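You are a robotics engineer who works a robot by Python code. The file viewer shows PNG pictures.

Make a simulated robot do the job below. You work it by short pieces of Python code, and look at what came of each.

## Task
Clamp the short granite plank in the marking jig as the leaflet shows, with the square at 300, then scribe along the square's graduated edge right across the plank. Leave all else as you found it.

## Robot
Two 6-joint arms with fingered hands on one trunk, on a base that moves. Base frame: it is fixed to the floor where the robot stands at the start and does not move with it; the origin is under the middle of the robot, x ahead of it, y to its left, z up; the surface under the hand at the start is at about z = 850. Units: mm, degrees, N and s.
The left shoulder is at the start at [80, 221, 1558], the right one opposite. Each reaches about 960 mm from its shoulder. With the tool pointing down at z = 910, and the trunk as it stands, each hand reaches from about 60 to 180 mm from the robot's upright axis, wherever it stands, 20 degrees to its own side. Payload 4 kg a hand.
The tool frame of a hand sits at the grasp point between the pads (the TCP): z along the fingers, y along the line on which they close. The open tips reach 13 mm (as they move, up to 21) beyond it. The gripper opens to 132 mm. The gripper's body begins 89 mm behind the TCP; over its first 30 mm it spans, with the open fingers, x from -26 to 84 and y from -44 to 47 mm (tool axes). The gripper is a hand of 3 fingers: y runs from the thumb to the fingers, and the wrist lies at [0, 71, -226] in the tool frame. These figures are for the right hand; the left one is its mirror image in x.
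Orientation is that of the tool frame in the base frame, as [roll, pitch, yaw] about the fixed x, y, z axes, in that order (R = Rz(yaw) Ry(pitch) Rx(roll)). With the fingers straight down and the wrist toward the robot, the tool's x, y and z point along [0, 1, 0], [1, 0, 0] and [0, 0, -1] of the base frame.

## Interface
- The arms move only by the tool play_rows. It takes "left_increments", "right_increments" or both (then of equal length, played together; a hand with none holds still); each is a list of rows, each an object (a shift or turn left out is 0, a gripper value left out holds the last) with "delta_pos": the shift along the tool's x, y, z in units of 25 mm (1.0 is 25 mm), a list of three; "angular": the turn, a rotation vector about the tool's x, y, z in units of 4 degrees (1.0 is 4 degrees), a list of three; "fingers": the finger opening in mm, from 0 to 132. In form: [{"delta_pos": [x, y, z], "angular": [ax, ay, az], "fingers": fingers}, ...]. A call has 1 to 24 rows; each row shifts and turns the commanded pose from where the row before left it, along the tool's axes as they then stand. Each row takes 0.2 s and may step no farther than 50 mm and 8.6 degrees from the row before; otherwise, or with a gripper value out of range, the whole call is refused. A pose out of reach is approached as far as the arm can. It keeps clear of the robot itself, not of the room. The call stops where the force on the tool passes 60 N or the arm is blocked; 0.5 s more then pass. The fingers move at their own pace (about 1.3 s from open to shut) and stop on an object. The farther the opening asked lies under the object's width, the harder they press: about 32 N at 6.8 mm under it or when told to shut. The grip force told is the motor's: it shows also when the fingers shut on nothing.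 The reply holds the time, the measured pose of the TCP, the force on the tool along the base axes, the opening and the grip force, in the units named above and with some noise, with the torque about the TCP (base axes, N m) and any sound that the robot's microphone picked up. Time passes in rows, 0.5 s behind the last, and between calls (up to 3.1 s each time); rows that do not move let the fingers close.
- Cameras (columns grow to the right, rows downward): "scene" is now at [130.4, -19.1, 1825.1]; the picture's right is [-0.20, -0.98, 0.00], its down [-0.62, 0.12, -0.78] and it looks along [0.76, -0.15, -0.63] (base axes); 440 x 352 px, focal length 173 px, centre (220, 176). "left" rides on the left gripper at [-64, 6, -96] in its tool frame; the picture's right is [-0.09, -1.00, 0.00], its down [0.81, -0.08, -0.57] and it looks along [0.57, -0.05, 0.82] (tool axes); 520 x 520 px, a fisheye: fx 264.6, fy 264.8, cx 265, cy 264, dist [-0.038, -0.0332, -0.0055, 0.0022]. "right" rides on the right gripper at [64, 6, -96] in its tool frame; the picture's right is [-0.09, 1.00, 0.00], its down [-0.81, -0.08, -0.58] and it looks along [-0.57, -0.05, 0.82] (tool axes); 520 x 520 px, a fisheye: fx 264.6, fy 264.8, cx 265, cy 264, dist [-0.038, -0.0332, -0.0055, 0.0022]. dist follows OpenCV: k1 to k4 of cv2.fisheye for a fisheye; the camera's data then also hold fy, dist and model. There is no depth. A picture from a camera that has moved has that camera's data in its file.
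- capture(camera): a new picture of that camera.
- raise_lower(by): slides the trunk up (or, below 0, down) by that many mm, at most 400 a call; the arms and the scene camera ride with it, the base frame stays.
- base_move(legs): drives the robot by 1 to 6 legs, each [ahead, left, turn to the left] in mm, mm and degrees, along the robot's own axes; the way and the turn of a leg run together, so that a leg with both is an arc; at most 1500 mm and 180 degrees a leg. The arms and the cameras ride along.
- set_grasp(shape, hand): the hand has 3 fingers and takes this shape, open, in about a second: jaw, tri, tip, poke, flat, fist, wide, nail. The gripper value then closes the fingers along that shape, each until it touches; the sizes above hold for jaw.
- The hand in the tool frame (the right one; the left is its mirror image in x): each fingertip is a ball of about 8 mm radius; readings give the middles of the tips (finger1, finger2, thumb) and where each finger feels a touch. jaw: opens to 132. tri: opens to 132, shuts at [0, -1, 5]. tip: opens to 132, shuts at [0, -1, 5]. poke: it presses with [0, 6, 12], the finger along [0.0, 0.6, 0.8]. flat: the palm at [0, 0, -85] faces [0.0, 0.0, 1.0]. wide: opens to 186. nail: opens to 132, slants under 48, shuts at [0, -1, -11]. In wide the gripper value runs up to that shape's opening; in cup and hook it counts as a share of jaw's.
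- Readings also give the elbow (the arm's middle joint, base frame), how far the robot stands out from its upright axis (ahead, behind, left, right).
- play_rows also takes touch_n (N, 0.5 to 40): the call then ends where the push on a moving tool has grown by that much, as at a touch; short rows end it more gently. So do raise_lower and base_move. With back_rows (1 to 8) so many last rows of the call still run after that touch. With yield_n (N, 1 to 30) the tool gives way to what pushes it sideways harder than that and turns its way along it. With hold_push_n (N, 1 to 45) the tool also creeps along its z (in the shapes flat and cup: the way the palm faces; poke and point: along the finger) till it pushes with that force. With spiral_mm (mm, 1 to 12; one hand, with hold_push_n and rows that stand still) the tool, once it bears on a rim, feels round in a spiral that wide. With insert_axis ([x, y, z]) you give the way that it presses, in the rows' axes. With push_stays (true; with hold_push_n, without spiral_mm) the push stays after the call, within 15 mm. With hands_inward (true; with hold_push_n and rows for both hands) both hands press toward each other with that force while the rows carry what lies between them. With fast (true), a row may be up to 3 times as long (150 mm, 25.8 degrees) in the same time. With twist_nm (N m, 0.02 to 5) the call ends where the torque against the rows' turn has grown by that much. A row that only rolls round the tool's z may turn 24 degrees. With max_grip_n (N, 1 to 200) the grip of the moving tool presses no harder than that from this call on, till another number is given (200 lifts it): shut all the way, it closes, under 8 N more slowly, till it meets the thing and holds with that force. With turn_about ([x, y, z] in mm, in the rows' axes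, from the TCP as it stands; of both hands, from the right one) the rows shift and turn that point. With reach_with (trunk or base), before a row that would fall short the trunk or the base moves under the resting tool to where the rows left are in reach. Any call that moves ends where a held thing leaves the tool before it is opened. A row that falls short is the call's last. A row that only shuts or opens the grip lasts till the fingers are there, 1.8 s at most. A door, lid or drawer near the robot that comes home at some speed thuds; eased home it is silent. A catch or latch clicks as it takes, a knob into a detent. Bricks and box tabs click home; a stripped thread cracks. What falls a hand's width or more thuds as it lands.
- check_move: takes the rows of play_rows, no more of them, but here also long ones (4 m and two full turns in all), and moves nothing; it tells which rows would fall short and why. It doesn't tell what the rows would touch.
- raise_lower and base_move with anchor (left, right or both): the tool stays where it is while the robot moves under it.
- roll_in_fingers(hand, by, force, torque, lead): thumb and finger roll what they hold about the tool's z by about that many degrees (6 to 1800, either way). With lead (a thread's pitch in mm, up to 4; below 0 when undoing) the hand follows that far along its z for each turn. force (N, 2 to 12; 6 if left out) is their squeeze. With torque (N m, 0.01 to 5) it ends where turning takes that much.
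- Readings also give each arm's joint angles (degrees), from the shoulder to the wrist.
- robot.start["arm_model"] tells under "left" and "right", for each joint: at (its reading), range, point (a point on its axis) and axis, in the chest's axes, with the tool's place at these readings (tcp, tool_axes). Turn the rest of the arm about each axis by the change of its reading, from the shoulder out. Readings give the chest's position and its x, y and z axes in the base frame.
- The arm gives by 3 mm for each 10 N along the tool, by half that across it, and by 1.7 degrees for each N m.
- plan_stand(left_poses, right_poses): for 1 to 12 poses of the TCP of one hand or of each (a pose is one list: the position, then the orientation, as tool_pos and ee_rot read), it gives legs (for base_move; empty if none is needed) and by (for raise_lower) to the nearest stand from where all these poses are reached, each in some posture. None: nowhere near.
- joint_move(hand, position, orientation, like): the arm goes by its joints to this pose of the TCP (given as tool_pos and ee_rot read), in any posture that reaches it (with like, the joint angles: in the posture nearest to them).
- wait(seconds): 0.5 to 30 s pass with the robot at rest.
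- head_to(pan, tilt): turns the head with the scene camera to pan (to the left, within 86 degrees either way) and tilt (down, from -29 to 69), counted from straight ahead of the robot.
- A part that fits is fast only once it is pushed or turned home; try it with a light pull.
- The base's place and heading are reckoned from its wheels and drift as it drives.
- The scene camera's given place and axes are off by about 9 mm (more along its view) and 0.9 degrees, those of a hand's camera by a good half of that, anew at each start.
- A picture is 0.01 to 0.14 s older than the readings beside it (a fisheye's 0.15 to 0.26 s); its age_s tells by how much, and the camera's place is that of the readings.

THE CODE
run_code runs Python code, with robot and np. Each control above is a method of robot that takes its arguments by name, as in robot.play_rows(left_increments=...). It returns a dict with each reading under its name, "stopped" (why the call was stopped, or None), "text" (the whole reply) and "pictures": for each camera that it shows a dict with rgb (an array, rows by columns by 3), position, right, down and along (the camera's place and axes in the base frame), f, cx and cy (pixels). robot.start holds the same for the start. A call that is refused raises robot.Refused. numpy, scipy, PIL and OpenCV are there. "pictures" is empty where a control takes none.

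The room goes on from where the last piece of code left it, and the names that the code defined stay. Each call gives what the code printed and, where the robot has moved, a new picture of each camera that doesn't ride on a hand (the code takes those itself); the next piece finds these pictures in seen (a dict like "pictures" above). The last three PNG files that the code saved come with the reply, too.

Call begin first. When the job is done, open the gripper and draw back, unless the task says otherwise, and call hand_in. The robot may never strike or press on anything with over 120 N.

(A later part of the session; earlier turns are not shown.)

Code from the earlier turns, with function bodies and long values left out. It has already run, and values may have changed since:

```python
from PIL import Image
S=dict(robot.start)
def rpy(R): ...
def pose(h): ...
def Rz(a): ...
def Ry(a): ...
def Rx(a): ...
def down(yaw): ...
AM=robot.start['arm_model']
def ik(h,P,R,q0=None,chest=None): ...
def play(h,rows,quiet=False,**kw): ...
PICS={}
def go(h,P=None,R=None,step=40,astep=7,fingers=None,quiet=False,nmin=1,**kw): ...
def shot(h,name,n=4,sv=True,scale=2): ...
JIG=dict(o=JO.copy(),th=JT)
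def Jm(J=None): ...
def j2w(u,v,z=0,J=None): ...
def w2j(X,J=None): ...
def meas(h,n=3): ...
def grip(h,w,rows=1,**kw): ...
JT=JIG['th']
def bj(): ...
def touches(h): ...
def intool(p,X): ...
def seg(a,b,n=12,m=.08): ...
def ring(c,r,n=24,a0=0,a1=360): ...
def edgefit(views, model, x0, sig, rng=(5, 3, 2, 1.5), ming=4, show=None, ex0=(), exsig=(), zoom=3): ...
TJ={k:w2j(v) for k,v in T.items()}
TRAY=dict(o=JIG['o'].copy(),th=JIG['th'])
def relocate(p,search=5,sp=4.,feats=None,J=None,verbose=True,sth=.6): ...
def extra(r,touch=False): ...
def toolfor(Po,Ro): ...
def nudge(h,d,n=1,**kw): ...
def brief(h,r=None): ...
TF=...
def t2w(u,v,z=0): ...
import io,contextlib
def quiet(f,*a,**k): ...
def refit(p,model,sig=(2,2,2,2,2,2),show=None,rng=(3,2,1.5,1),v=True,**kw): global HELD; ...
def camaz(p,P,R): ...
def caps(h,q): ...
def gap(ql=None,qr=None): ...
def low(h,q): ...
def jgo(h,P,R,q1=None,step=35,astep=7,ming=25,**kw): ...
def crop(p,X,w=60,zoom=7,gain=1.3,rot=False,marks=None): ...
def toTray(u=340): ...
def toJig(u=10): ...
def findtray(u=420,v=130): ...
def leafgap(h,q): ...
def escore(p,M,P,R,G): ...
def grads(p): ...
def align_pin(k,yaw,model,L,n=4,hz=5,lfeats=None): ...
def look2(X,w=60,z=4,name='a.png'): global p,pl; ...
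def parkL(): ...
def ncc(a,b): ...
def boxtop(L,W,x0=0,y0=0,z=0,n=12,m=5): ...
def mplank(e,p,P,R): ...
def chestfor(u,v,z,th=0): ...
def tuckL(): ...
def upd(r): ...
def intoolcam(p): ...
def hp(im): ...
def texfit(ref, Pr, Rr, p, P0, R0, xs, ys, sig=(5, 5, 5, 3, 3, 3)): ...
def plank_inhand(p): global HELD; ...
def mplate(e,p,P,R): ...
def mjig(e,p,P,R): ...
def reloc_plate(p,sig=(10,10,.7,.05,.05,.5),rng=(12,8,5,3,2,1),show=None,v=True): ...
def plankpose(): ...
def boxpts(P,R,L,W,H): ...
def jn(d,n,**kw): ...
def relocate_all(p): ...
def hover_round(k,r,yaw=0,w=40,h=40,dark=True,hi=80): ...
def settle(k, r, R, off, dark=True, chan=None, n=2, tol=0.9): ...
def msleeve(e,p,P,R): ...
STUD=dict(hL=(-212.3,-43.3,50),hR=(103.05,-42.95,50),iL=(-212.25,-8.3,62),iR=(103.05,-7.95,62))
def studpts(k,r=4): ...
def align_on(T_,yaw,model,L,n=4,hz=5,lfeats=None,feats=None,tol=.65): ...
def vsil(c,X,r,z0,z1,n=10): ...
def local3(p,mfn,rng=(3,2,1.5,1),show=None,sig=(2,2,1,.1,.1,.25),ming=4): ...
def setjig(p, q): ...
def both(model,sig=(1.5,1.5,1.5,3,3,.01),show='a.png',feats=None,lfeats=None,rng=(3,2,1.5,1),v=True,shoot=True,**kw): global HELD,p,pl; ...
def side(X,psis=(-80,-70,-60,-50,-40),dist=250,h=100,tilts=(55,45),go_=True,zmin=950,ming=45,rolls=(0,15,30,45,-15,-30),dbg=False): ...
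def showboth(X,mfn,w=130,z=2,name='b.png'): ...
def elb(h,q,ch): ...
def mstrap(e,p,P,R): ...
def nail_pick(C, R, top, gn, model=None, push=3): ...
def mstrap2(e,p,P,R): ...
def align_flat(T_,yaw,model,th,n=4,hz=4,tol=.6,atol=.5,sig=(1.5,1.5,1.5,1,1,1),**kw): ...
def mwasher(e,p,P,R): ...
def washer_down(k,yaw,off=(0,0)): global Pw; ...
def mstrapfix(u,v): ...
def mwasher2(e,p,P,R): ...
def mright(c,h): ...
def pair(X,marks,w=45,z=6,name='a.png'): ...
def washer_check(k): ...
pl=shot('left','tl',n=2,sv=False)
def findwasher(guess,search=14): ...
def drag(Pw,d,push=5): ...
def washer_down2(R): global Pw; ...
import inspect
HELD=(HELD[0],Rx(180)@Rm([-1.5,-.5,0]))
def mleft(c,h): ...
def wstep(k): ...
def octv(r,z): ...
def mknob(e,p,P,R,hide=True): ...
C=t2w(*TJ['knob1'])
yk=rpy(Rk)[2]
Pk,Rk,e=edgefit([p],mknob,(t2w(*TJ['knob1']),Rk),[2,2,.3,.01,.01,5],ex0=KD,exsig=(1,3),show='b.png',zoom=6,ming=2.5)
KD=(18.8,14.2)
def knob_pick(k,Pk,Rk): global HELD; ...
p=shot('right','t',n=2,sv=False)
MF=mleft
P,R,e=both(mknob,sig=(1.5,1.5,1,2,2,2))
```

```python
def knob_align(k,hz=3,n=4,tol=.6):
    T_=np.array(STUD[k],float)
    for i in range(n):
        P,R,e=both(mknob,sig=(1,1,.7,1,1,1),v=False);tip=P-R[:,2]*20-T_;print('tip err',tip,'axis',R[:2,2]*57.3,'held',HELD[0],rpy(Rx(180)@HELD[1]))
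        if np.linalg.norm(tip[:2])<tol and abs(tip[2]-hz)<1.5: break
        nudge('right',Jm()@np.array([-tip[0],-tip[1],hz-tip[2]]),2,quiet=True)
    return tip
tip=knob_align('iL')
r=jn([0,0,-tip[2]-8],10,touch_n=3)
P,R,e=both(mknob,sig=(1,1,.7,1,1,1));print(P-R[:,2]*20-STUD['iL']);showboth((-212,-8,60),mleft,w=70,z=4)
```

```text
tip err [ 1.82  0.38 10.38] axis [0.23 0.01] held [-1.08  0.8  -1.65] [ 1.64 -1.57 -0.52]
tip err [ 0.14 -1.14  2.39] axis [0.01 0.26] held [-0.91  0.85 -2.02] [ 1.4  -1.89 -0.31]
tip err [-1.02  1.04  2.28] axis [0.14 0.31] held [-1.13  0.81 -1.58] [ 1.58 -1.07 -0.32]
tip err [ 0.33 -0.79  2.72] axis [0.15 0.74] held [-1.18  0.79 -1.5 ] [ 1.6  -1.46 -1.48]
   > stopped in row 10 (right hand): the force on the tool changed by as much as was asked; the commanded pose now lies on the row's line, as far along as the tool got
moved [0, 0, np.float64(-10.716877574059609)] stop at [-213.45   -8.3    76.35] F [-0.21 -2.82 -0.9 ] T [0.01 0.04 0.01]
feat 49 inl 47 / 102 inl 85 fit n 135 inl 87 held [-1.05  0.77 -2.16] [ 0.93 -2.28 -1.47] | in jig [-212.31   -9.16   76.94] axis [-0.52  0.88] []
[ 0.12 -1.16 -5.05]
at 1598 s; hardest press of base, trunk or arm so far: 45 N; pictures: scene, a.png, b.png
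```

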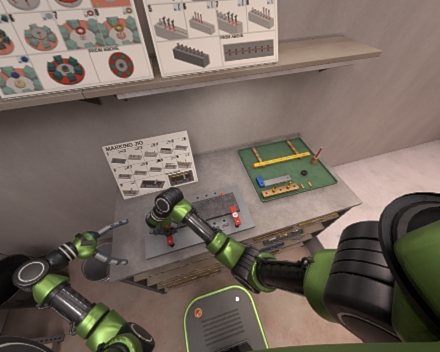

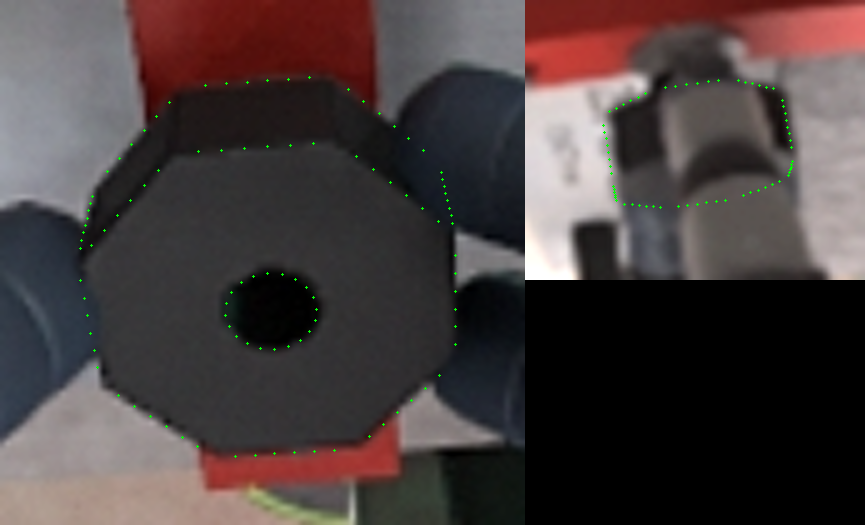

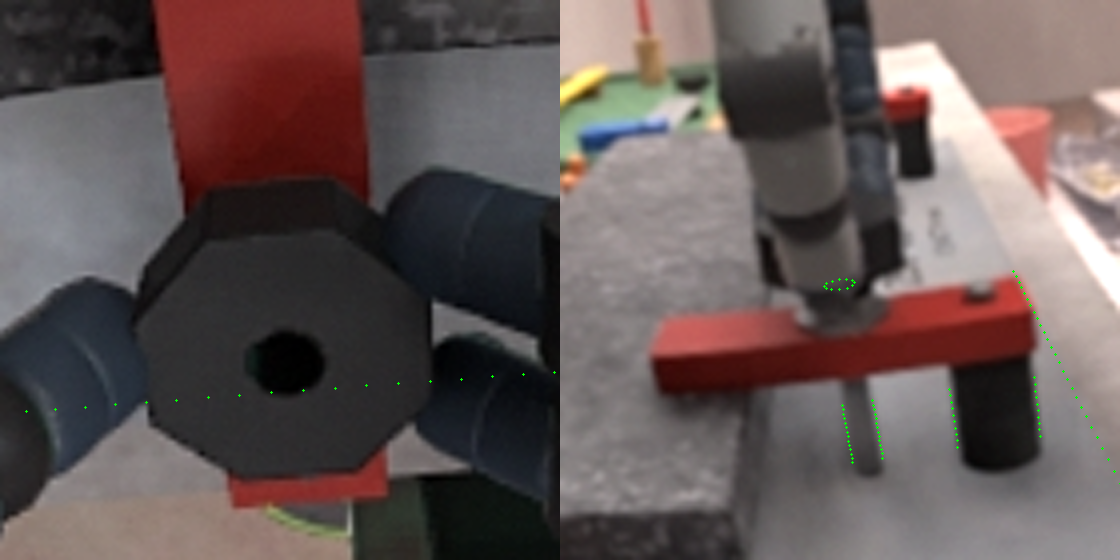

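```python
jn([0,-.6,0],1)
r=jn([0,0,-6],8,touch_n=3)
P,R,e=both(mknob,sig=(1,1,.7,1,1,1));print(P-R[:,2]*20-STUD['iL']);showboth((-212,-8,60),mleft,w=70,z=4)
```

```text
moved [0, -0.6, 0]  at [-212.8    -8.5    74.71] F [-2.19  0.33 -0.35] T [ 0.03  0.06 -0.01]
   > stopped in row 4 (right hand): the force on the tool changed by as much as was asked; the commanded pose now lies on the row's line, as far along as the tool got
moved [0, 0, -6] stop at [-212.99   -8.54   74.61] F [0.32 1.12 0.05] T [0.02 0.02 0.01]
feat 48 inl 42 / 110 inl 84 fit n 133 inl 104 held [-1.18  0.91 -1.65] [ 2.45 -2.21 -1.27] | in jig [-212.68   -8.54   76.14] axis [ 0.89 -0.66] []
[-0.74 -0.01 -5.86]
at 1604 s; hardest press of base, trunk or arm so far: 45 N; pictures: scene, a.png, b.png
```

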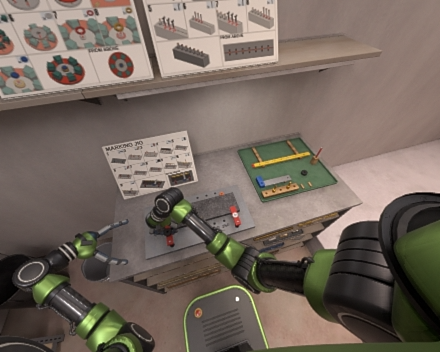

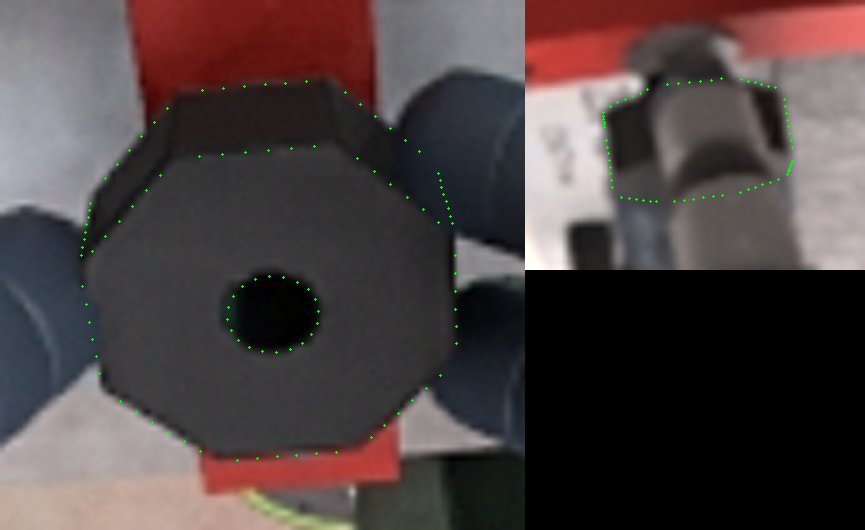

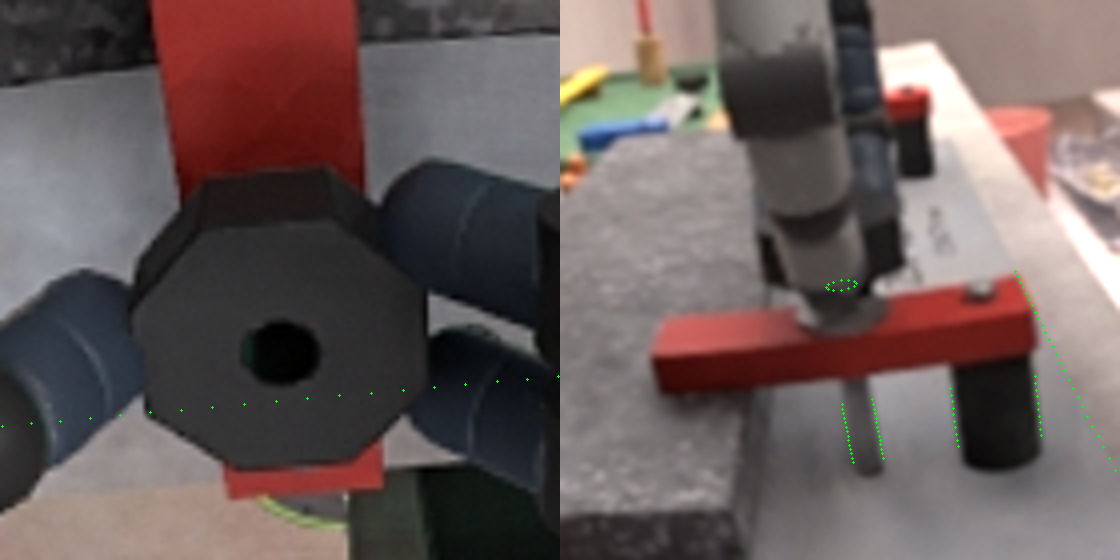

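```python
play('right',[{}]*6,hold_push_n=4);meas('right',2);print(w2j(pose('right')[0]),S['right_force'])
r=upd(robot.roll_in_fingers(hand='right',by=360,force=6,lead=1.25));print(r['text'])
P,R,e=both(mknob,sig=(1,1,1.5,1,1,10));print(P-R[:,2]*20-STUD['iL']);showboth((-212,-8,60),mleft,w=70,z=4)
```

```text
right t 1605.3 pos [538.4, 358.7, 948.6] rot [178.6, 1.6, -8.6] F [1.0, -1.5, 3.8] T [0.04, -0.05, -0.02] w 29.5 gf 12.2 q [-38, 16, 0, 96, 31, -86, 133] 
[-213.64   -7.42   74.13] [0.5, -1.35, 4.15]
time_s: 1668.8
left_tool_pos: [542.1, 507.7, 1012.7]
left_ee_rot: [-159.9, -52.4, -119.6]
left_force: [0.0, 0.1, -0.6]
left_mean force: [-0.03, 0.17, 0.04]
left_torque: [-0.01, 0.02, 0.04]
left_grip_width: 131.6
left_grip_force: 0.1
left_shape: jaw
left_fingertips: [[-12.1, 73.6, 4.9], [12.0, 73.8, 5.7], [0.1, -74.8, 3.8]]
left_joint angles: [44.4, -2.2, 0.0, 109.6, 72.9, -94.7, 162.9]
left_elbow: [211.4, 511.3, 1062.7]
right_tool_pos: [539.0, 357.8, 947.5]
right_ee_rot: [177.8, 0.8, -28.1]
right_force: [-0.5, 0.3, -0.2]
right_mean force: [0.15, -0.12, -0.51]
right_torque: [0.0, -0.01, -0.01]
right_grip_width: 39.7
right_grip_force: 0.2
right_shape: tip
right_fingertips: [[11.7, 28.1, 4.9], [-11.3, 27.7, 4.9], [0.3, -28.5, 4.3]]
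right_joint angles: [-40.5, 13.1, 0.0, 99.0, 19.1, -79.0, 151.9]
right_elbow: [227.6, 129.4, 1084.3]
trunk travel left (down, up): [-691.0, 149.0]
robot x, y, heading: [78.0, 296.8, -8.8]
stands out: [532.0, 290.0, 541.0, 320.0]
chest position: [82.1, 294.5, 1438.3]
chest axes: [[0.9875, -0.1576, -0.0017], [0.1576, 0.9875, -0.0011], [0.0019, 0.0008, 1.0]]
head pan, tilt: [-15.1, 52.0]
hardest press of base, trunk or arm so far: 45 N
stops so far: 1
fingers rolled: 360.0
strokes: 8
feat 45 inl 43 / 105 inl 82 fit n 140 inl 88 held [-0.4   0.01 -1.12] [  2.71  -1.63 -10.65] | in jig [-212.62   -8.55   74.77] axis [-0.25 -1.22] []
[-0.29  0.18 -7.22]
at 1671 s; hardest press of base, trunk or arm so far: 45 N; pictures: scene, a.png, b.png
```

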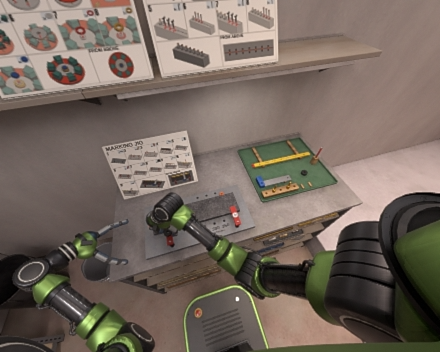

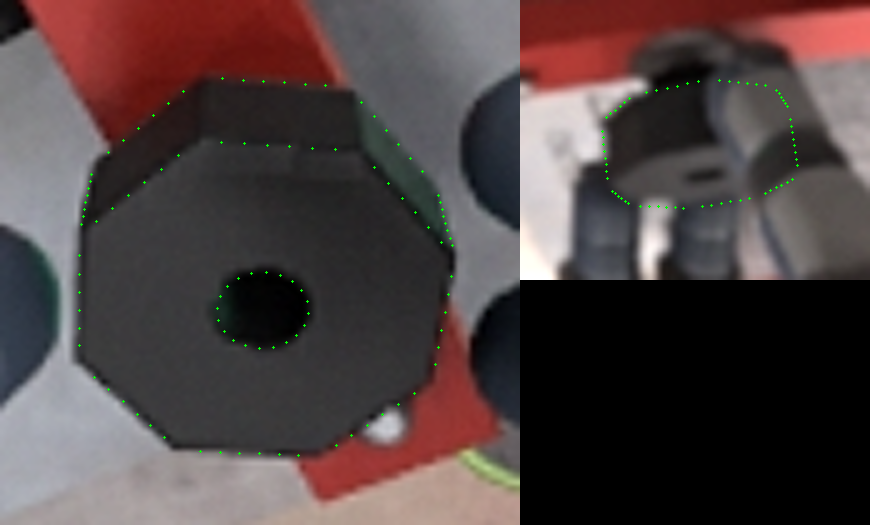

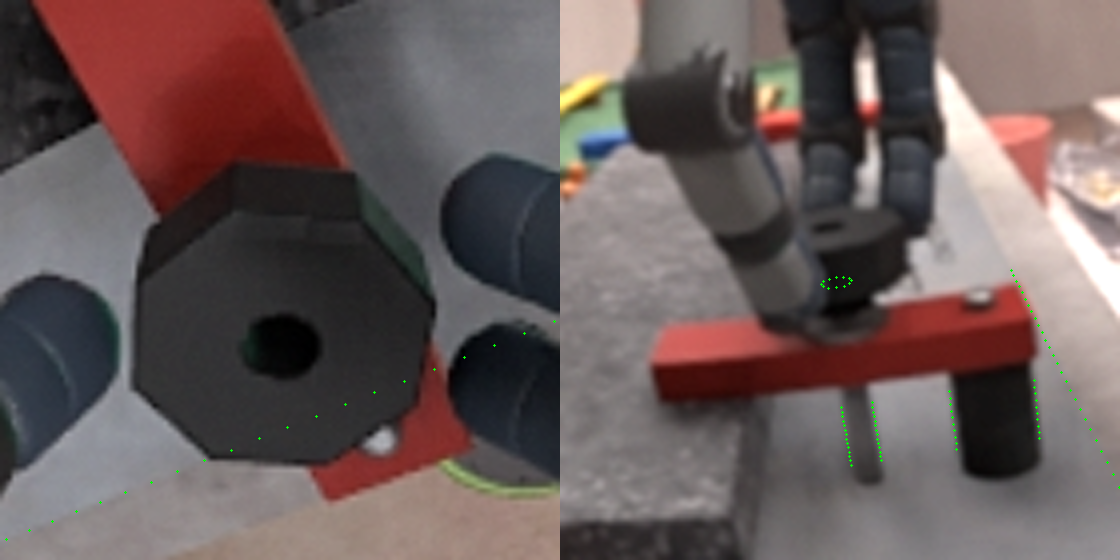

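```python
import time;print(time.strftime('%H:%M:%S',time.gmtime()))
KN={}
def knob_state(k,show=True):
    # knob on its stud: fit from both cameras, in the jig frame
    global p,pl
    p=shot('right','t',n=2,sv=False);pl=shot('left','tl',n=3,sv=False)
    b=local3(pl,MF,rng=(5,3,2,1));a=local3(p,MF,rng=(5,3,2,1));setjig(p,a);PICS['aL']=a;PICS['bL']=b
    best=None;G=grads(a)
    P0=KN[k][0]
    res=[]
    for an in (0,11,22,33):
        with contextlib.redirect_stdout(io.StringIO()) as o: P,R,e=edgefit([a,b],mknob,(P0,Rz(an)),[1,1,2,1,1,15],rng=(4,3,2,1),ming=2.5)
        res.append((int(o.getvalue().split('inl')[1].split()[0]),an))
    an=max(res)[1]
    with contextlib.redirect_stdout(io.StringIO()) as o: P,R,e=edgefit([a,b],mknob,(P0,Rz(an)),[1,1,2,1,1,15],rng=(4,3,2,1),ming=2.5,show='a.png',zoom=5)
    KN[k]=(P,rpy(R)[2]%45);print('knob',P,'ang %.1f'%KN[k][1],'axis',R[:2,2]*57.3,o.getvalue().split(' x ')[0],'in tool',intool(a,P))
    if show: showboth(np.array(STUD[k]),MF,w=70,z=4)
    return P
KN['iL']=(P,0)
def knob_centre(k,yaw,w=46,dz=0):
    grip('right',w,quiet=True)
    R=down(JIG['th']+yaw);P=j2w(*KN[k][0])-R@np.array([0,.5,-1.5+dz])
    go('right',P,R,step=4,astep=4,touch_n=5,quiet=True);assert not S['stopped']
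def rollk(by,**kw):
    r=upd(robot.roll_in_fingers(hand='right',by=by,**kw));brief('right');extra(r);return r
knob_centre('iL',0);knob_state('iL',False)
r=rollk(720,force=6,lead=1.25,torque=0.25)
knob_state('iL');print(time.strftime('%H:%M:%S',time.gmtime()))
```

```text
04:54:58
knob [-212.09   -8.58   74.63] ang 13.5 axis [-0.01 -0.59] fit n 142 inl 103 in tool [ 0.34  1.06 -0.9 ]
right t 1741.8 pos [537.7, 357.3, 944.6] rot [-179.5, 0.9, -19.2] F [0.0, 0.0, -0.2] T [0.02, -0.03, 0.01] w 40.8 gf 0.0 q [-39, 13, 0, 99, 26, -80, 142] 
   > fingers rolled: 290.0
   > strokes: 9
knob [-212.18   -8.2    74.38] ang 6.0 axis [ 0.13 -1.08] fit n 137 inl 100 in tool [ 0.39 -0.27 -2.19]
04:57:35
at 1744 s; hardest press of base, trunk or arm so far: 45 N; pictures: scene, a.png, b.png
```

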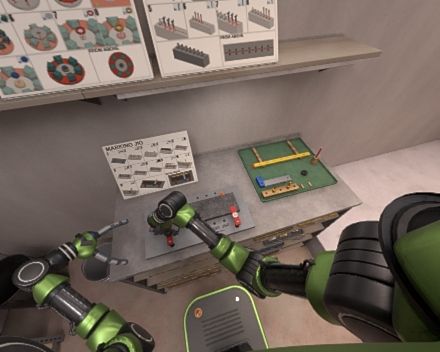

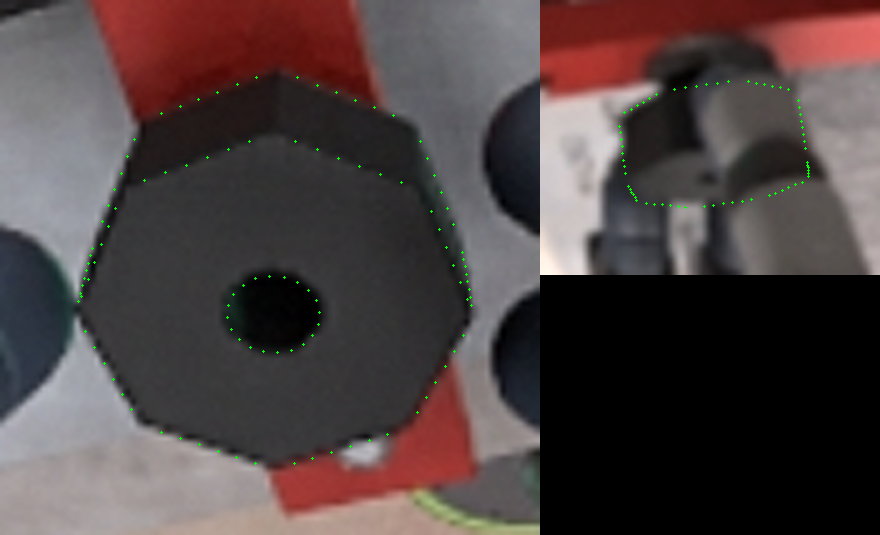

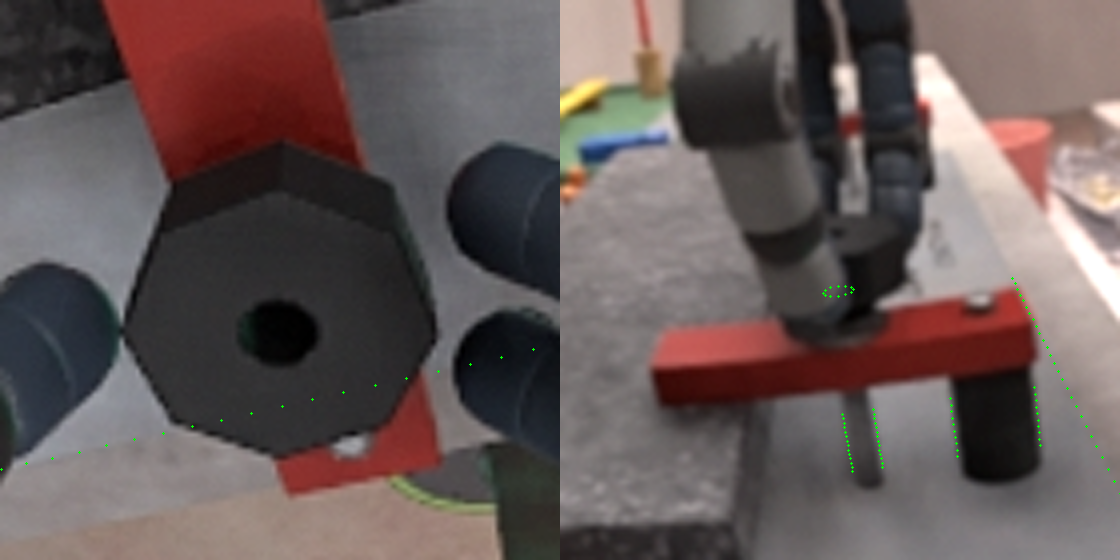

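```python
print(r['text'][-420:]);print({k:r[k] for k in r if k not in robot.start and k!='text'})
grip('right',48,quiet=True);nudge('right',[0,0,35],5,quiet=True)
pl=shot('left','tl',n=6,sv=False);p=shot('right','t',n=3,sv=False)
b=local3(pl,MF,rng=(5,3,2,1));a=local3(p,MF,rng=(5,3,2,1))
X=np.array(STUD['iL'],float)
mk=np.vstack([ring((X[0],X[1],49.5),12,24)[:,:3],ring((X[0],X[1],54.4),9,24)[:,:3]])
Image.fromarray(np.hstack([crop(b,X-[0,0,5],32,9,gain=2.2,rot=True),crop(b,X-[0,0,5],32,9,gain=2.2,rot=True,marks=mk)])).save('a.png');print(b['position'])
```

```text
right_elbow: [227.0, 119.7, 1080.1]
trunk travel left (down, up): [-691.0, 149.0]
robot x, y, heading: [78.0, 296.8, -8.8]
stands out: [533.0, 290.0, 541.0, 320.0]
chest position: [82.1, 294.5, 1438.3]
chest axes: [[0.9875, -0.1576, -0.0017], [0.1576, 0.9875, -0.0011], [0.0019, 0.0008, 1.0]]
head pan, tilt: [-15.1, 52.0]
hardest press of base, trunk or arm so far: 45 N
stops so far: 1
fingers rolled: 290.0
strokes: 9
{'left_mean force': [0.05, -0.01, 0.15], 'right_mean force': [-0.13, -0.32, -0.15], 'hardest press of base, trunk or arm so far': '45 N', 'stops so far': 1, 'fingers rolled': 290.0, 'strokes': 9}
[-461.82  -21.42  147.96]
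at 1751 s; hardest press of base, trunk or arm so far: 45 N; pictures: scene, a.png
```

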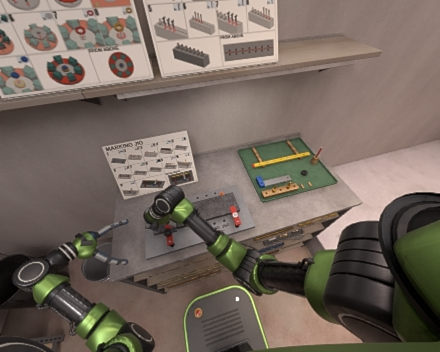

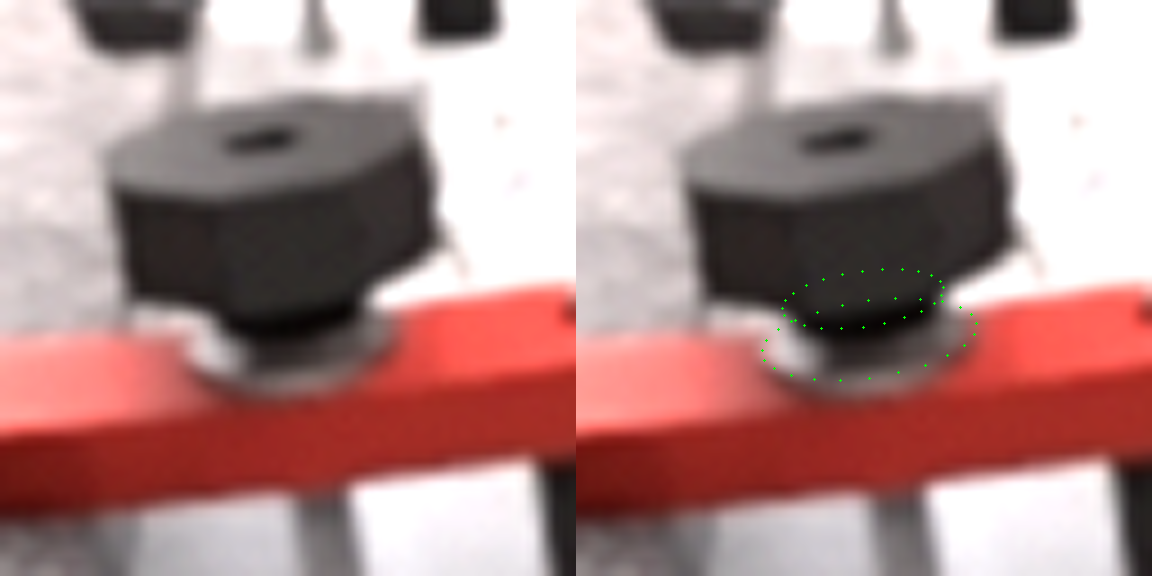

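```python
q=np.array(S['right_joint angles'])
for yaw in range(-45,200,15):
    R=down(JIG['th']+yaw);P=j2w(*KN['iL'][0])-R@np.array([0,.5,-1.5])
    q,e=ik('right',P,R,q);print(yaw,round(e,1),np.round(q).astype(int),'low',round(low('right',q)),'gap',round(gap(qr=q)),'leaf',round(leafgap('right',q)))
print(AM['right']['range'])
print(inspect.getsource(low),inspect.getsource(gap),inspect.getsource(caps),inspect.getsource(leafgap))
```

```text
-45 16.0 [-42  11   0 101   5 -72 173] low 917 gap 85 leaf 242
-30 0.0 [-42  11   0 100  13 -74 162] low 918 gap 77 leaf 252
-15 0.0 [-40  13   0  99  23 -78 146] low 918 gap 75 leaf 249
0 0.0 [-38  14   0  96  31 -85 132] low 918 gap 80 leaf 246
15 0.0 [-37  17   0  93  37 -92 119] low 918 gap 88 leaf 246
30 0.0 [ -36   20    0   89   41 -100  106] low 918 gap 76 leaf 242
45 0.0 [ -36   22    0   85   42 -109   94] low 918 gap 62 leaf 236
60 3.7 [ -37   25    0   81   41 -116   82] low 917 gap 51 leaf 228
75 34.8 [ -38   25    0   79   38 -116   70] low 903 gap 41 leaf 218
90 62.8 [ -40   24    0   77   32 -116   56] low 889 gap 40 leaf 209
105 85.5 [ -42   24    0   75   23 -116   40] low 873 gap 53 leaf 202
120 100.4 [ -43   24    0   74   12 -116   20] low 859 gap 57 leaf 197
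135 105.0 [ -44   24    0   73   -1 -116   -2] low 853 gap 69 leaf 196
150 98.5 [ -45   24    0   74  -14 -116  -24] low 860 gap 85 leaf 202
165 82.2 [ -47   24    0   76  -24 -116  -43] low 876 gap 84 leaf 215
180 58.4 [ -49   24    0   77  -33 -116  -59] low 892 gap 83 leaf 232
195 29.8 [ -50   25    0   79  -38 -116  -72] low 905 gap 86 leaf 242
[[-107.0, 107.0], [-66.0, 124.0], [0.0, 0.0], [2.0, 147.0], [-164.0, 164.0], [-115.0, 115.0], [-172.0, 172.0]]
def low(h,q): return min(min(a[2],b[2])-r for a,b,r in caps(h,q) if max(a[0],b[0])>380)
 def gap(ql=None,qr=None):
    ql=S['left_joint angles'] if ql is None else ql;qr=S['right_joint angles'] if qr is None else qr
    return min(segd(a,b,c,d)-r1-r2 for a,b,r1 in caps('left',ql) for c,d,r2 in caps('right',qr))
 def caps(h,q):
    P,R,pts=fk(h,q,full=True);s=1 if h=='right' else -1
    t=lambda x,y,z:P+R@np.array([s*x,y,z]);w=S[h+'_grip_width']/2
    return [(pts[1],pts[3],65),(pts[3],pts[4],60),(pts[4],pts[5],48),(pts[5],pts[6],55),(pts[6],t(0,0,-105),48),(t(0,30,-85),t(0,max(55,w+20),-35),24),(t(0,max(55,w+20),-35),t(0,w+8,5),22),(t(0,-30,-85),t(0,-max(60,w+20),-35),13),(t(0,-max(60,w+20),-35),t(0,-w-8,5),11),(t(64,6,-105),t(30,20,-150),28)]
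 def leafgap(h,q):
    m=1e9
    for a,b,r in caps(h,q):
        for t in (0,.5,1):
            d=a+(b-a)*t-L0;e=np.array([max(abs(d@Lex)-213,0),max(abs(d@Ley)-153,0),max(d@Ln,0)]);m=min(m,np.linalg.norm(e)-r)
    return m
at 1751 s; hardest press of base, trunk or arm so far: 45 N; pictures: none, as the robot has not moved
```

```python
u0,v0=bj()[0]
for zc in (1440,1520,1580):
  for uu in (-90,-200):
    ch=chestfor(uu,-445,zc);q=np.array(S['right_joint angles']);ok=[]
    for yaw in list(range(0,-120,-5)):
        R=down(JIG['th']+yaw);P=j2w(*KN['iL'][0])-R@np.array([0,.5,-1.5]);q,e=ik('right',P,R,q,ch)
        if e>.5 or abs(q[6])>169 or abs(q[5])>112 or q[3]<12: break
        lo=yaw
    q=np.array(S['right_joint angles'])
    for yaw in list(range(0,260,5)):
        R=down(JIG['th']+yaw);P=j2w(*KN['iL'][0])-R@np.array([0,.5,-1.5]);q,e=ik('right',P,R,q,ch)
        if e>.5 or abs(q[6])>169 or abs(q[5])>112 or q[3]<12: break
        hi=yaw;qq=q
    print(zc,uu,lo,hi,np.round(qq))
```

```text
1440 -90 -35 45 [ -36.   20.    0.   88.   42. -110.   95.]
1440 -200 -45 30 [ -24.    9.    0.  103.   43. -111.  100.]
1520 -90 -35 65 [ -37.   23.    0.   70.   37. -110.   70.]
1520 -200 -45 45 [ -25.   10.    0.   88.   40. -110.   79.]
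1580 -90 -35 95 [ -40.   31.    0.   47.   23. -111.   36.]
1580 -200 -45 65 [ -26.   14.    0.   73.   32. -112.   56.]
at 1751 s; hardest press of base, trunk or arm so far: 45 N; pictures: none, as the robot has not moved
```

```python
r=upd(robot.raise_lower(by=95.,anchor='both'));extra(r);print(r['stopped'],S['chest position']);brief('left');brief('right')
knob_state('iL',False)
def knob_yaw(k,lo=22):
    # tool yaw (relative to the jig) with the thumb on a flat, from lo to lo+45
    return (KN[k][1]-lo)%45+lo
y0=knob_yaw('iL');print(y0)
def knob_over(k,yaw,w=47,top=-1.8,hi=0):
    R=down(JIG['th']+yaw);P=j2w(*STUD[k][:2],KN[k][0][2]+hi)-R@np.array([0,.5,top])
    go('right',P,R,step=8,astep=7,fingers=w,touch_n=5,quiet=True);assert not S['stopped']
knob_over('iL',y0,hi=30);knob_over('iL',y0,hi=8);knob_state('iL',False);knob_over('iL',y0);knob_state('iL')
```

```text
None [81.4, 296.3, 1533.6]
left t 1753.1 pos [541.6, 510.2, 1012.4] rot [-159.9, -52.4, -119.6] F [-0.2, -0.4, 0.4] T [0.02, -0.01, 0.0] w 131.6 gf 0.0 q [44, -3, 0, 94, 72, -90, 148] 
right t 1753.1 pos [537.6, 359.1, 980.8] rot [-179.5, 1.0, -19.2] F [0.3, 0.4, 0.0] T [0.02, 0.01, 0.03] w 47.8 gf 0.1 q [-39, 11, 0, 90, 27, -72, 138] 
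knob [-212.15   -8.37   73.85] ang 5.9 axis [ 1.42 -0.35] fit n 164 inl 140 in tool [ 0.56  2.19 33.54]
50.90233072360706
knob [-209.4    -7.67   72.98] ang 6.9 axis [1.38 0.91] fit n 112 inl 88 in tool [-0.92 -0.36 13.04]
knob [-209.64   -7.97   73.09] ang 6.2 axis [ 1.05 -0.19] fit n 117 inl 73 in tool [-0.87  3.15 -2.24]
at 1766 s; hardest press of base, trunk or arm so far: 45 N; pictures: scene, a.png, b.png
```

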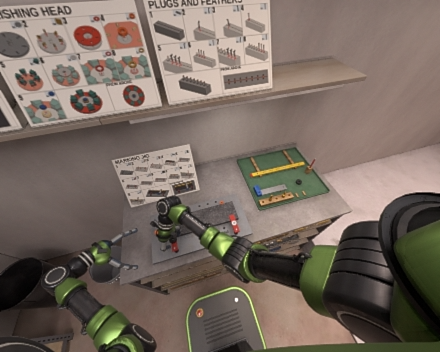

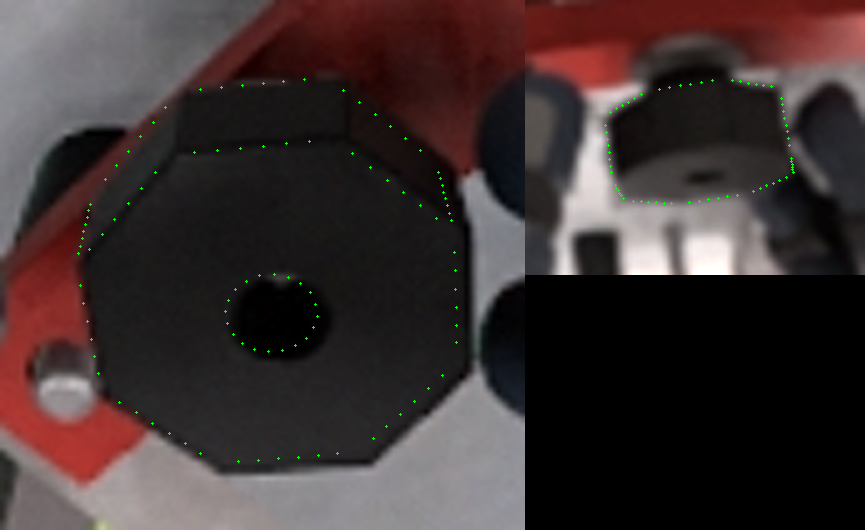

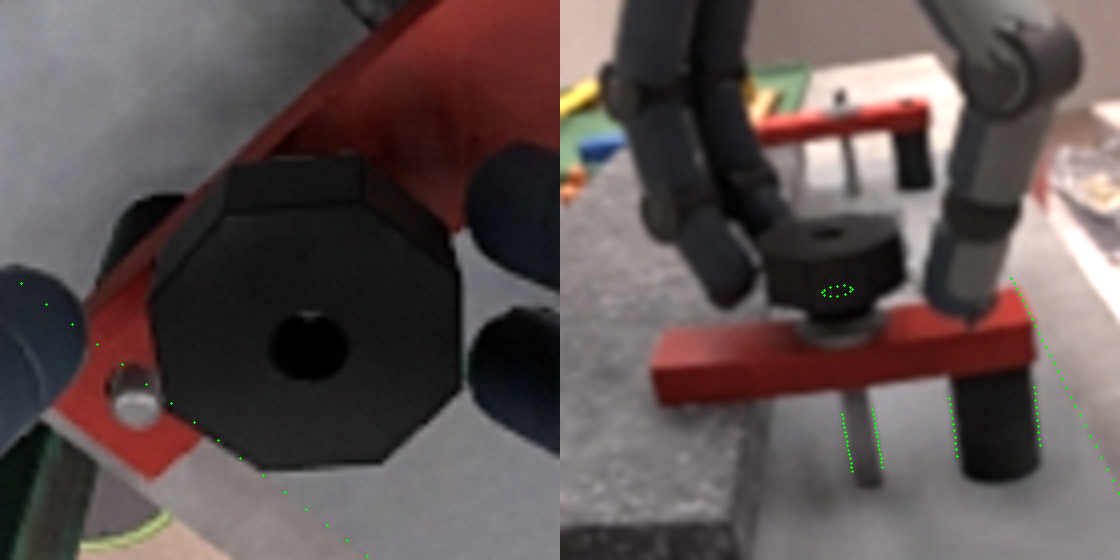

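```python
def knob_see(Pw,show=None,zs=.4):
    p=shot('right','t',n=2,sv=False);y=rpy(p['tool'][1])[2];res=[]
    for an in (0,15,-15,22):
        with contextlib.redirect_stdout(io.StringIO()) as o: P,R,e=edgefit([p],mknob,(Pw,Rz(y+an)),[3,3,zs,.3,.3,15],rng=(9,6,4,2,1),ming=1.5)
        res.append((int(o.getvalue().split('inl')[1].split()[0]),an,P,R))
    n,an,P,R=max(res,key=lambda t:t[0])
    if show: quiet(edgefit,[p],mknob,(P,R),[1,1,zs,.3,.3,2],rng=(1.5,1),ming=1.5,show=show,zoom=5)
    a=(rpy(R)[2]-y+22.5)%45-22.5;print('  see inl',n,'in tool',intool(p,P),'flat off %.1f'%a,'z %.1f'%(P[2]-JIG['o'][2]));return P,a
KW=j2w(*STUD['iL'][:2],73.8)
KW,a=knob_see(KW,'a.png')
def knob_go(yw,w=47,top=-1.8):
    R=down(yw);go('right',KW-R@np.array([0,.7,top]),R,step=4,astep=7,fingers=w,touch_n=6,quiet=True);assert not S['stopped']
knob_go(rpy(pose('right')[1])[2]+a);KW,a=knob_see(KW,'a.png')
```

```text
see inl 79 in tool [ 1.34  4.18 -7.44] flat off 0.3 z 78.3
  see inl 81 in tool [ 0.37  0.06 -2.41] flat off 0.1 z 77.3
at 1769 s; hardest press of base, trunk or arm so far: 45 N; pictures: scene, a.png
```

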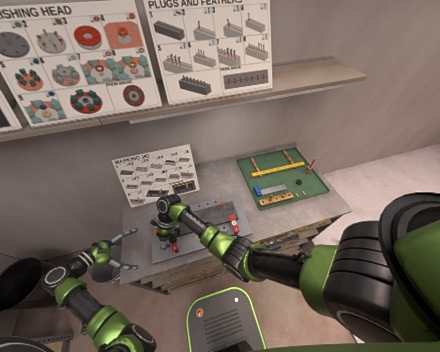

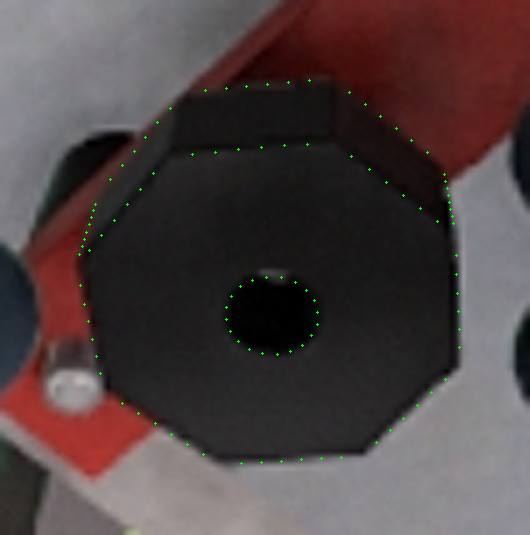

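```python
print(KW,JIG)
def stroke(deg=90,gn=16,tw=.3,push=3,n=None):
    grip('right',0,max_grip_n=gn,quiet=True)
    z0=S['right_tool_pos'][2];y0=rpy(pose('right')[1])[2];n=n or int(np.ceil(abs(deg)/6))
    kw=dict(twist_nm=tw,turn_about=[0,.7,0])
    if push: kw['hold_push_n']=push
    r=play('right',[{'angular':[0,0,deg/n/4]}]*n,quiet=True,**kw);meas('right',1)
    print('  turned %.1f'%(y0-rpy(pose('right')[1])[2]),'z %.1f -> %.1f'%(z0,S['right_tool_pos'][2]),'F',S['right_force'],'T',S['right_torque'],'w',S['right_grip_width'],'gf',S['right_grip_force'],'STOP' if r['stopped'] else '')
    return r
Y0=rpy(pose('right')[1])[2]
r=stroke();touches('right')
KW,a=knob_see(KW,'a.png');print(KW)
```

```text
[539.02 357.61 947.96] {'o': array([513.31, 148.16, 870.65]), 'th': np.float64(-8.464556247465197)}
  turned 89.9 z 945.2 -> 944.3 F [-2.5, 1.2, 1.4] T [0.0, 0.07, 0.02] w 29.8 gf 15.6 
right_touch [[8.2, 18.0, 5.0], [-8.1, 17.8, 5.3], [-0.2, -17.2, 2.2]]
  see inl 68 in tool [-0.12  0.62 -2.83] flat off 0.8 z 76.5
[538.67 358.06 947.13]
at 1775 s; hardest press of base, trunk or arm so far: 45 N; pictures: scene, a.png
```

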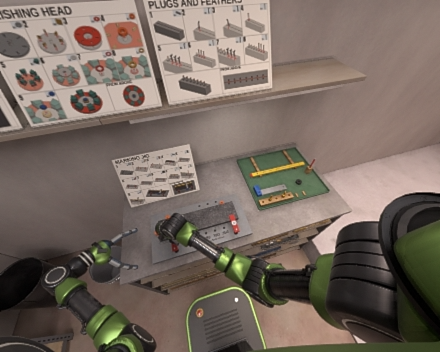

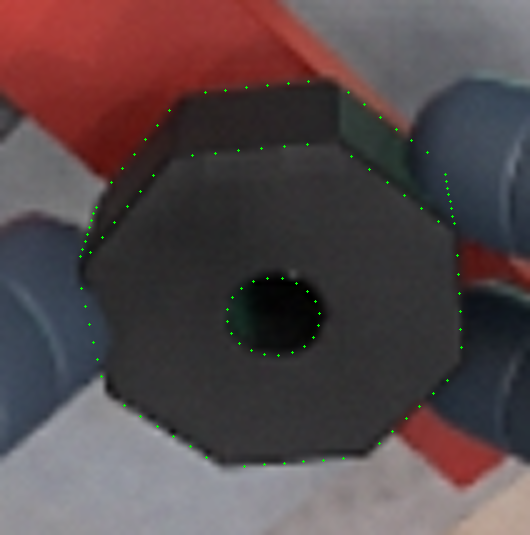

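```python
def cycle(n,**kw):
    global KW
    for i in range(n):
        grip('right',47,quiet=True)
        knob_go(Y0,top=-1.2);KW,a=knob_see(KW)
        e=intool(PICS['t'],KW)-[0,.7,-1.2]
        if np.linalg.norm(e[:2])>1.3 or abs(a)>3 or abs(e[2])>1.5: knob_go(rpy(pose('right')[1])[2]+a,top=-1.2)
        print('KW',KW)
        r=stroke(**kw)
        if r['stopped']: print(r['stopped']);return True
    return False
cycle(4)
```

```text
see inl 82 in tool [-0.19  1.88 -1.92] flat off 1.4 z 76.7
KW [539.07 358.49 947.33]
  turned 90.0 z 944.9 -> 944.2 F [2.6, -3.3, 3.5] T [-0.08, 0.09, 0.08] w 28.0 gf 16.7 
  see inl 81 in tool [-1.1   2.17 -3.86] flat off 1.5 z 76.9
KW [538.52 359.34 947.5 ]
  turned 89.9 z 945.5 -> 944.5 F [1.6, 1.6, 1.9] T [0.0, -0.03, 0.02] w 31.0 gf 16.8 
  see inl 81 in tool [-0.65  2.54 -0.68] flat off 2.1 z 76.7
KW [538.68 356.48 947.33]
  turned 90.2 z 944.5 -> 943.7 F [-2.1, -1.5, 3.1] T [-0.05, 0.02, 0.04] w 30.2 gf 16.0 
  see inl 77 in tool [0.26 0.25 0.32] flat off 2.2 z 76.4
KW [538.96 357.69 947.08]
  turned 89.9 z 944.7 -> 944.0 F [0.7, 0.6, 2.4] T [-0.02, 0.02, 0.01] w 30.5 gf 16.2 
at 1823 s; hardest press of base, trunk or arm so far: 45 N; pictures: scene
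```

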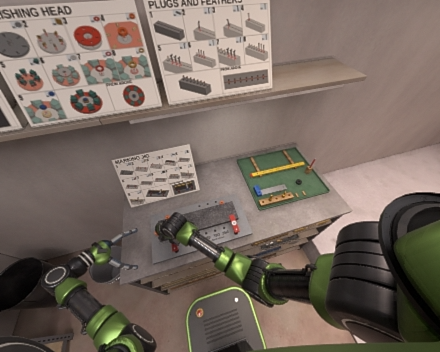

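```python
z0=meas('right',2)[0][2];print(z0,S['right_force'])
r=nudge('right',[0,0,4],8,touch_n=6);meas('right',2);print(S['right_tool_pos'][2]-z0,S['right_force'])
KW,a=knob_see(KW,'a.png',zs=2);print(KW)
```

```text
944.0 [1.7, 1.1, 2.15]
right t 1825.7 pos [538.2, 357.5, 945.5] rot [179.7, 0.0, -45.4] F [1.8, 3.0, -4.0] T [0.05, -0.03, 0.04] w 30.0 gf 16.5 q [-43, 9, 0, 88, 8, -58, 167] 
1.5 [1.35, 2.3, -4.15]
  see inl 68 in tool [-0.11 -0.12 -1.08] flat off 0.2 z 75.9
[538.11 357.52 946.58]
at 1828 s; hardest press of base, trunk or arm so far: 45 N; pictures: scene, a.png
```

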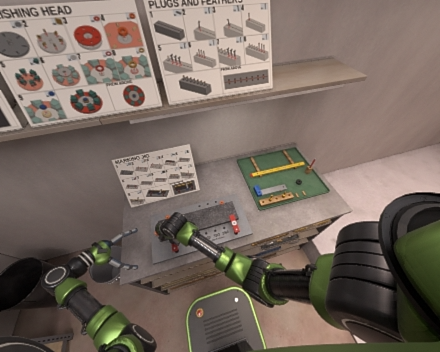

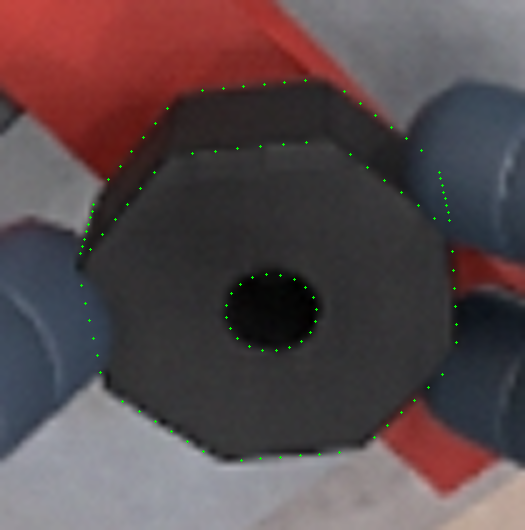

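```python
def cycle(n,**kw):
    global KW
    for i in range(n):
        grip('right',47,quiet=True)
        knob_go(Y0,top=-1.2);KW,a=knob_see(KW,zs=1.2)
        e=intool(PICS['t'],KW)-[0,.7,-1.2]
        if np.linalg.norm(e[:2])>1.5 or abs(a)>4 or abs(e[2])>1.8: knob_go(rpy(pose('right')[1])[2]+(a if abs(a)>4 else 0),top=-1.2)
        print('KW',KW)
        r=stroke(**kw)
        if r['stopped']: print(r['stopped']);return True
    return False
done=cycle(7)
look2(KW-[0,0,12],w=50,z=5)
```

```text
see inl 85 in tool [-1.35 -0.01  1.09] flat off 3.1 z 74.5
KW [538.5  357.2  945.11]
  turned 89.9 z 943.7 -> 943.8 F [-3.0, -0.9, 0.9] T [-0.02, 0.03, 0.01] w 30.9 gf 15.8 
  see inl 82 in tool [-0.34 -0.95 -2.84] flat off 5.0 z 75.4
KW [537.84 359.07 946.09]
  turned 90.1 z 944.9 -> 945.0 F [-1.6, 2.0, 3.1] T [-0.02, 0.02, 0.04] w 30.7 gf 15.6 
  see inl 84 in tool [ 0.53  1.74 -2.13] flat off 4.3 z 73.7
KW [538.13 357.77 944.37]
  turned 89.8 z 944.7 -> 942.6 F [1.5, 2.1, 2.2] T [0.02, 0.04, 0.02] w 30.0 gf 15.9 
  see inl 81 in tool [-1.67  1.74 -1.25] flat off 5.2 z 75.1
KW [538.28 358.43 945.79]
  turned 90.1 z 942.7 -> 941.9 F [0.4, 0.4, 2.8] T [-0.05, -0.01, 0.14] w 31.1 gf 16.3 
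  see inl 91 in tool [-0.34  0.71  0.37] flat off 8.9 z 74.6
KW [537.57 357.45 945.27]
   > stopped in row 13 (right hand): the torque grew by the amount asked; the commanded pose is now the measured one
  turned 69.2 z 941.7 -> 941.8 F [0.0, -0.4, -0.9] T [-0.04, -0.01, 0.05] w 29.7 gf 15.8 STOP
stopped in row 13 (right hand): the torque grew by the amount asked; the commanded pose is now the measured one
right t 1891.9 pos [538.7, 358.4, 941.9] rot [179.7, 0.4, -17.8] F [0.6, -0.4, -0.1] T [-0.01, -0.01, 0.05] w 29.7 gf 16.3 q [-39, 11, 0, 84, 28, -67, 133]
at 1892 s; hardest press of base, trunk or arm so far: 45 N; pictures: scene, a.png
```

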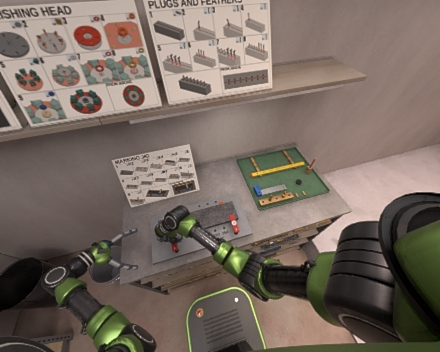

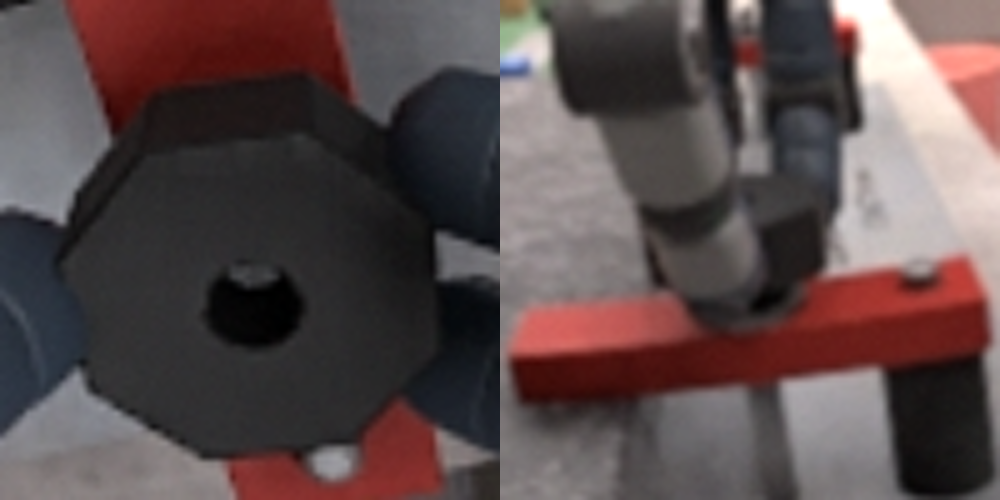

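```python
grip('right',47,quiet=True);nudge('right',[0,0,30],5,quiet=True)
go('right',R=down(JT),astep=5,quiet=True)
pl=shot('left','tl',n=6,sv=False);p=shot('right','t',n=3,sv=False)
JIG['o'][2]=873.2;reloc_plate(p)
knob_state('iL',False);b=PICS['bL']
X=np.array(STUD['iL'],float)
mk=np.vstack([ring((X[0],X[1],49.5),12,24)[:,:3],ring((X[0],X[1],49.5),9,24)[:,:3]])
Image.fromarray(np.hstack([crop(b,X-[0,0,5],32,9,gain=2.2,rot=True),crop(b,X-[0,0,5],32,9,gain=2.2,rot=True,marks=mk)])).save('b.png');print(b['position'])
```

```text
fit n 84 inl 71 x [ 1.    1.94  0.6  -0.02 -0.08 -0.07] sd [0.17 0.12 0.19 0.05 0.08 0.05]
knob [-212.55   -8.44   71.06] ang 38.9 axis [ 0.22 -1.43] fit n 154 inl 122 in tool [-0.99  1.88 27.29]
[-462.    -21.48  147.86]
at 1903 s; hardest press of base, trunk or arm so far: 45 N; pictures: scene, a.png, b.png
```

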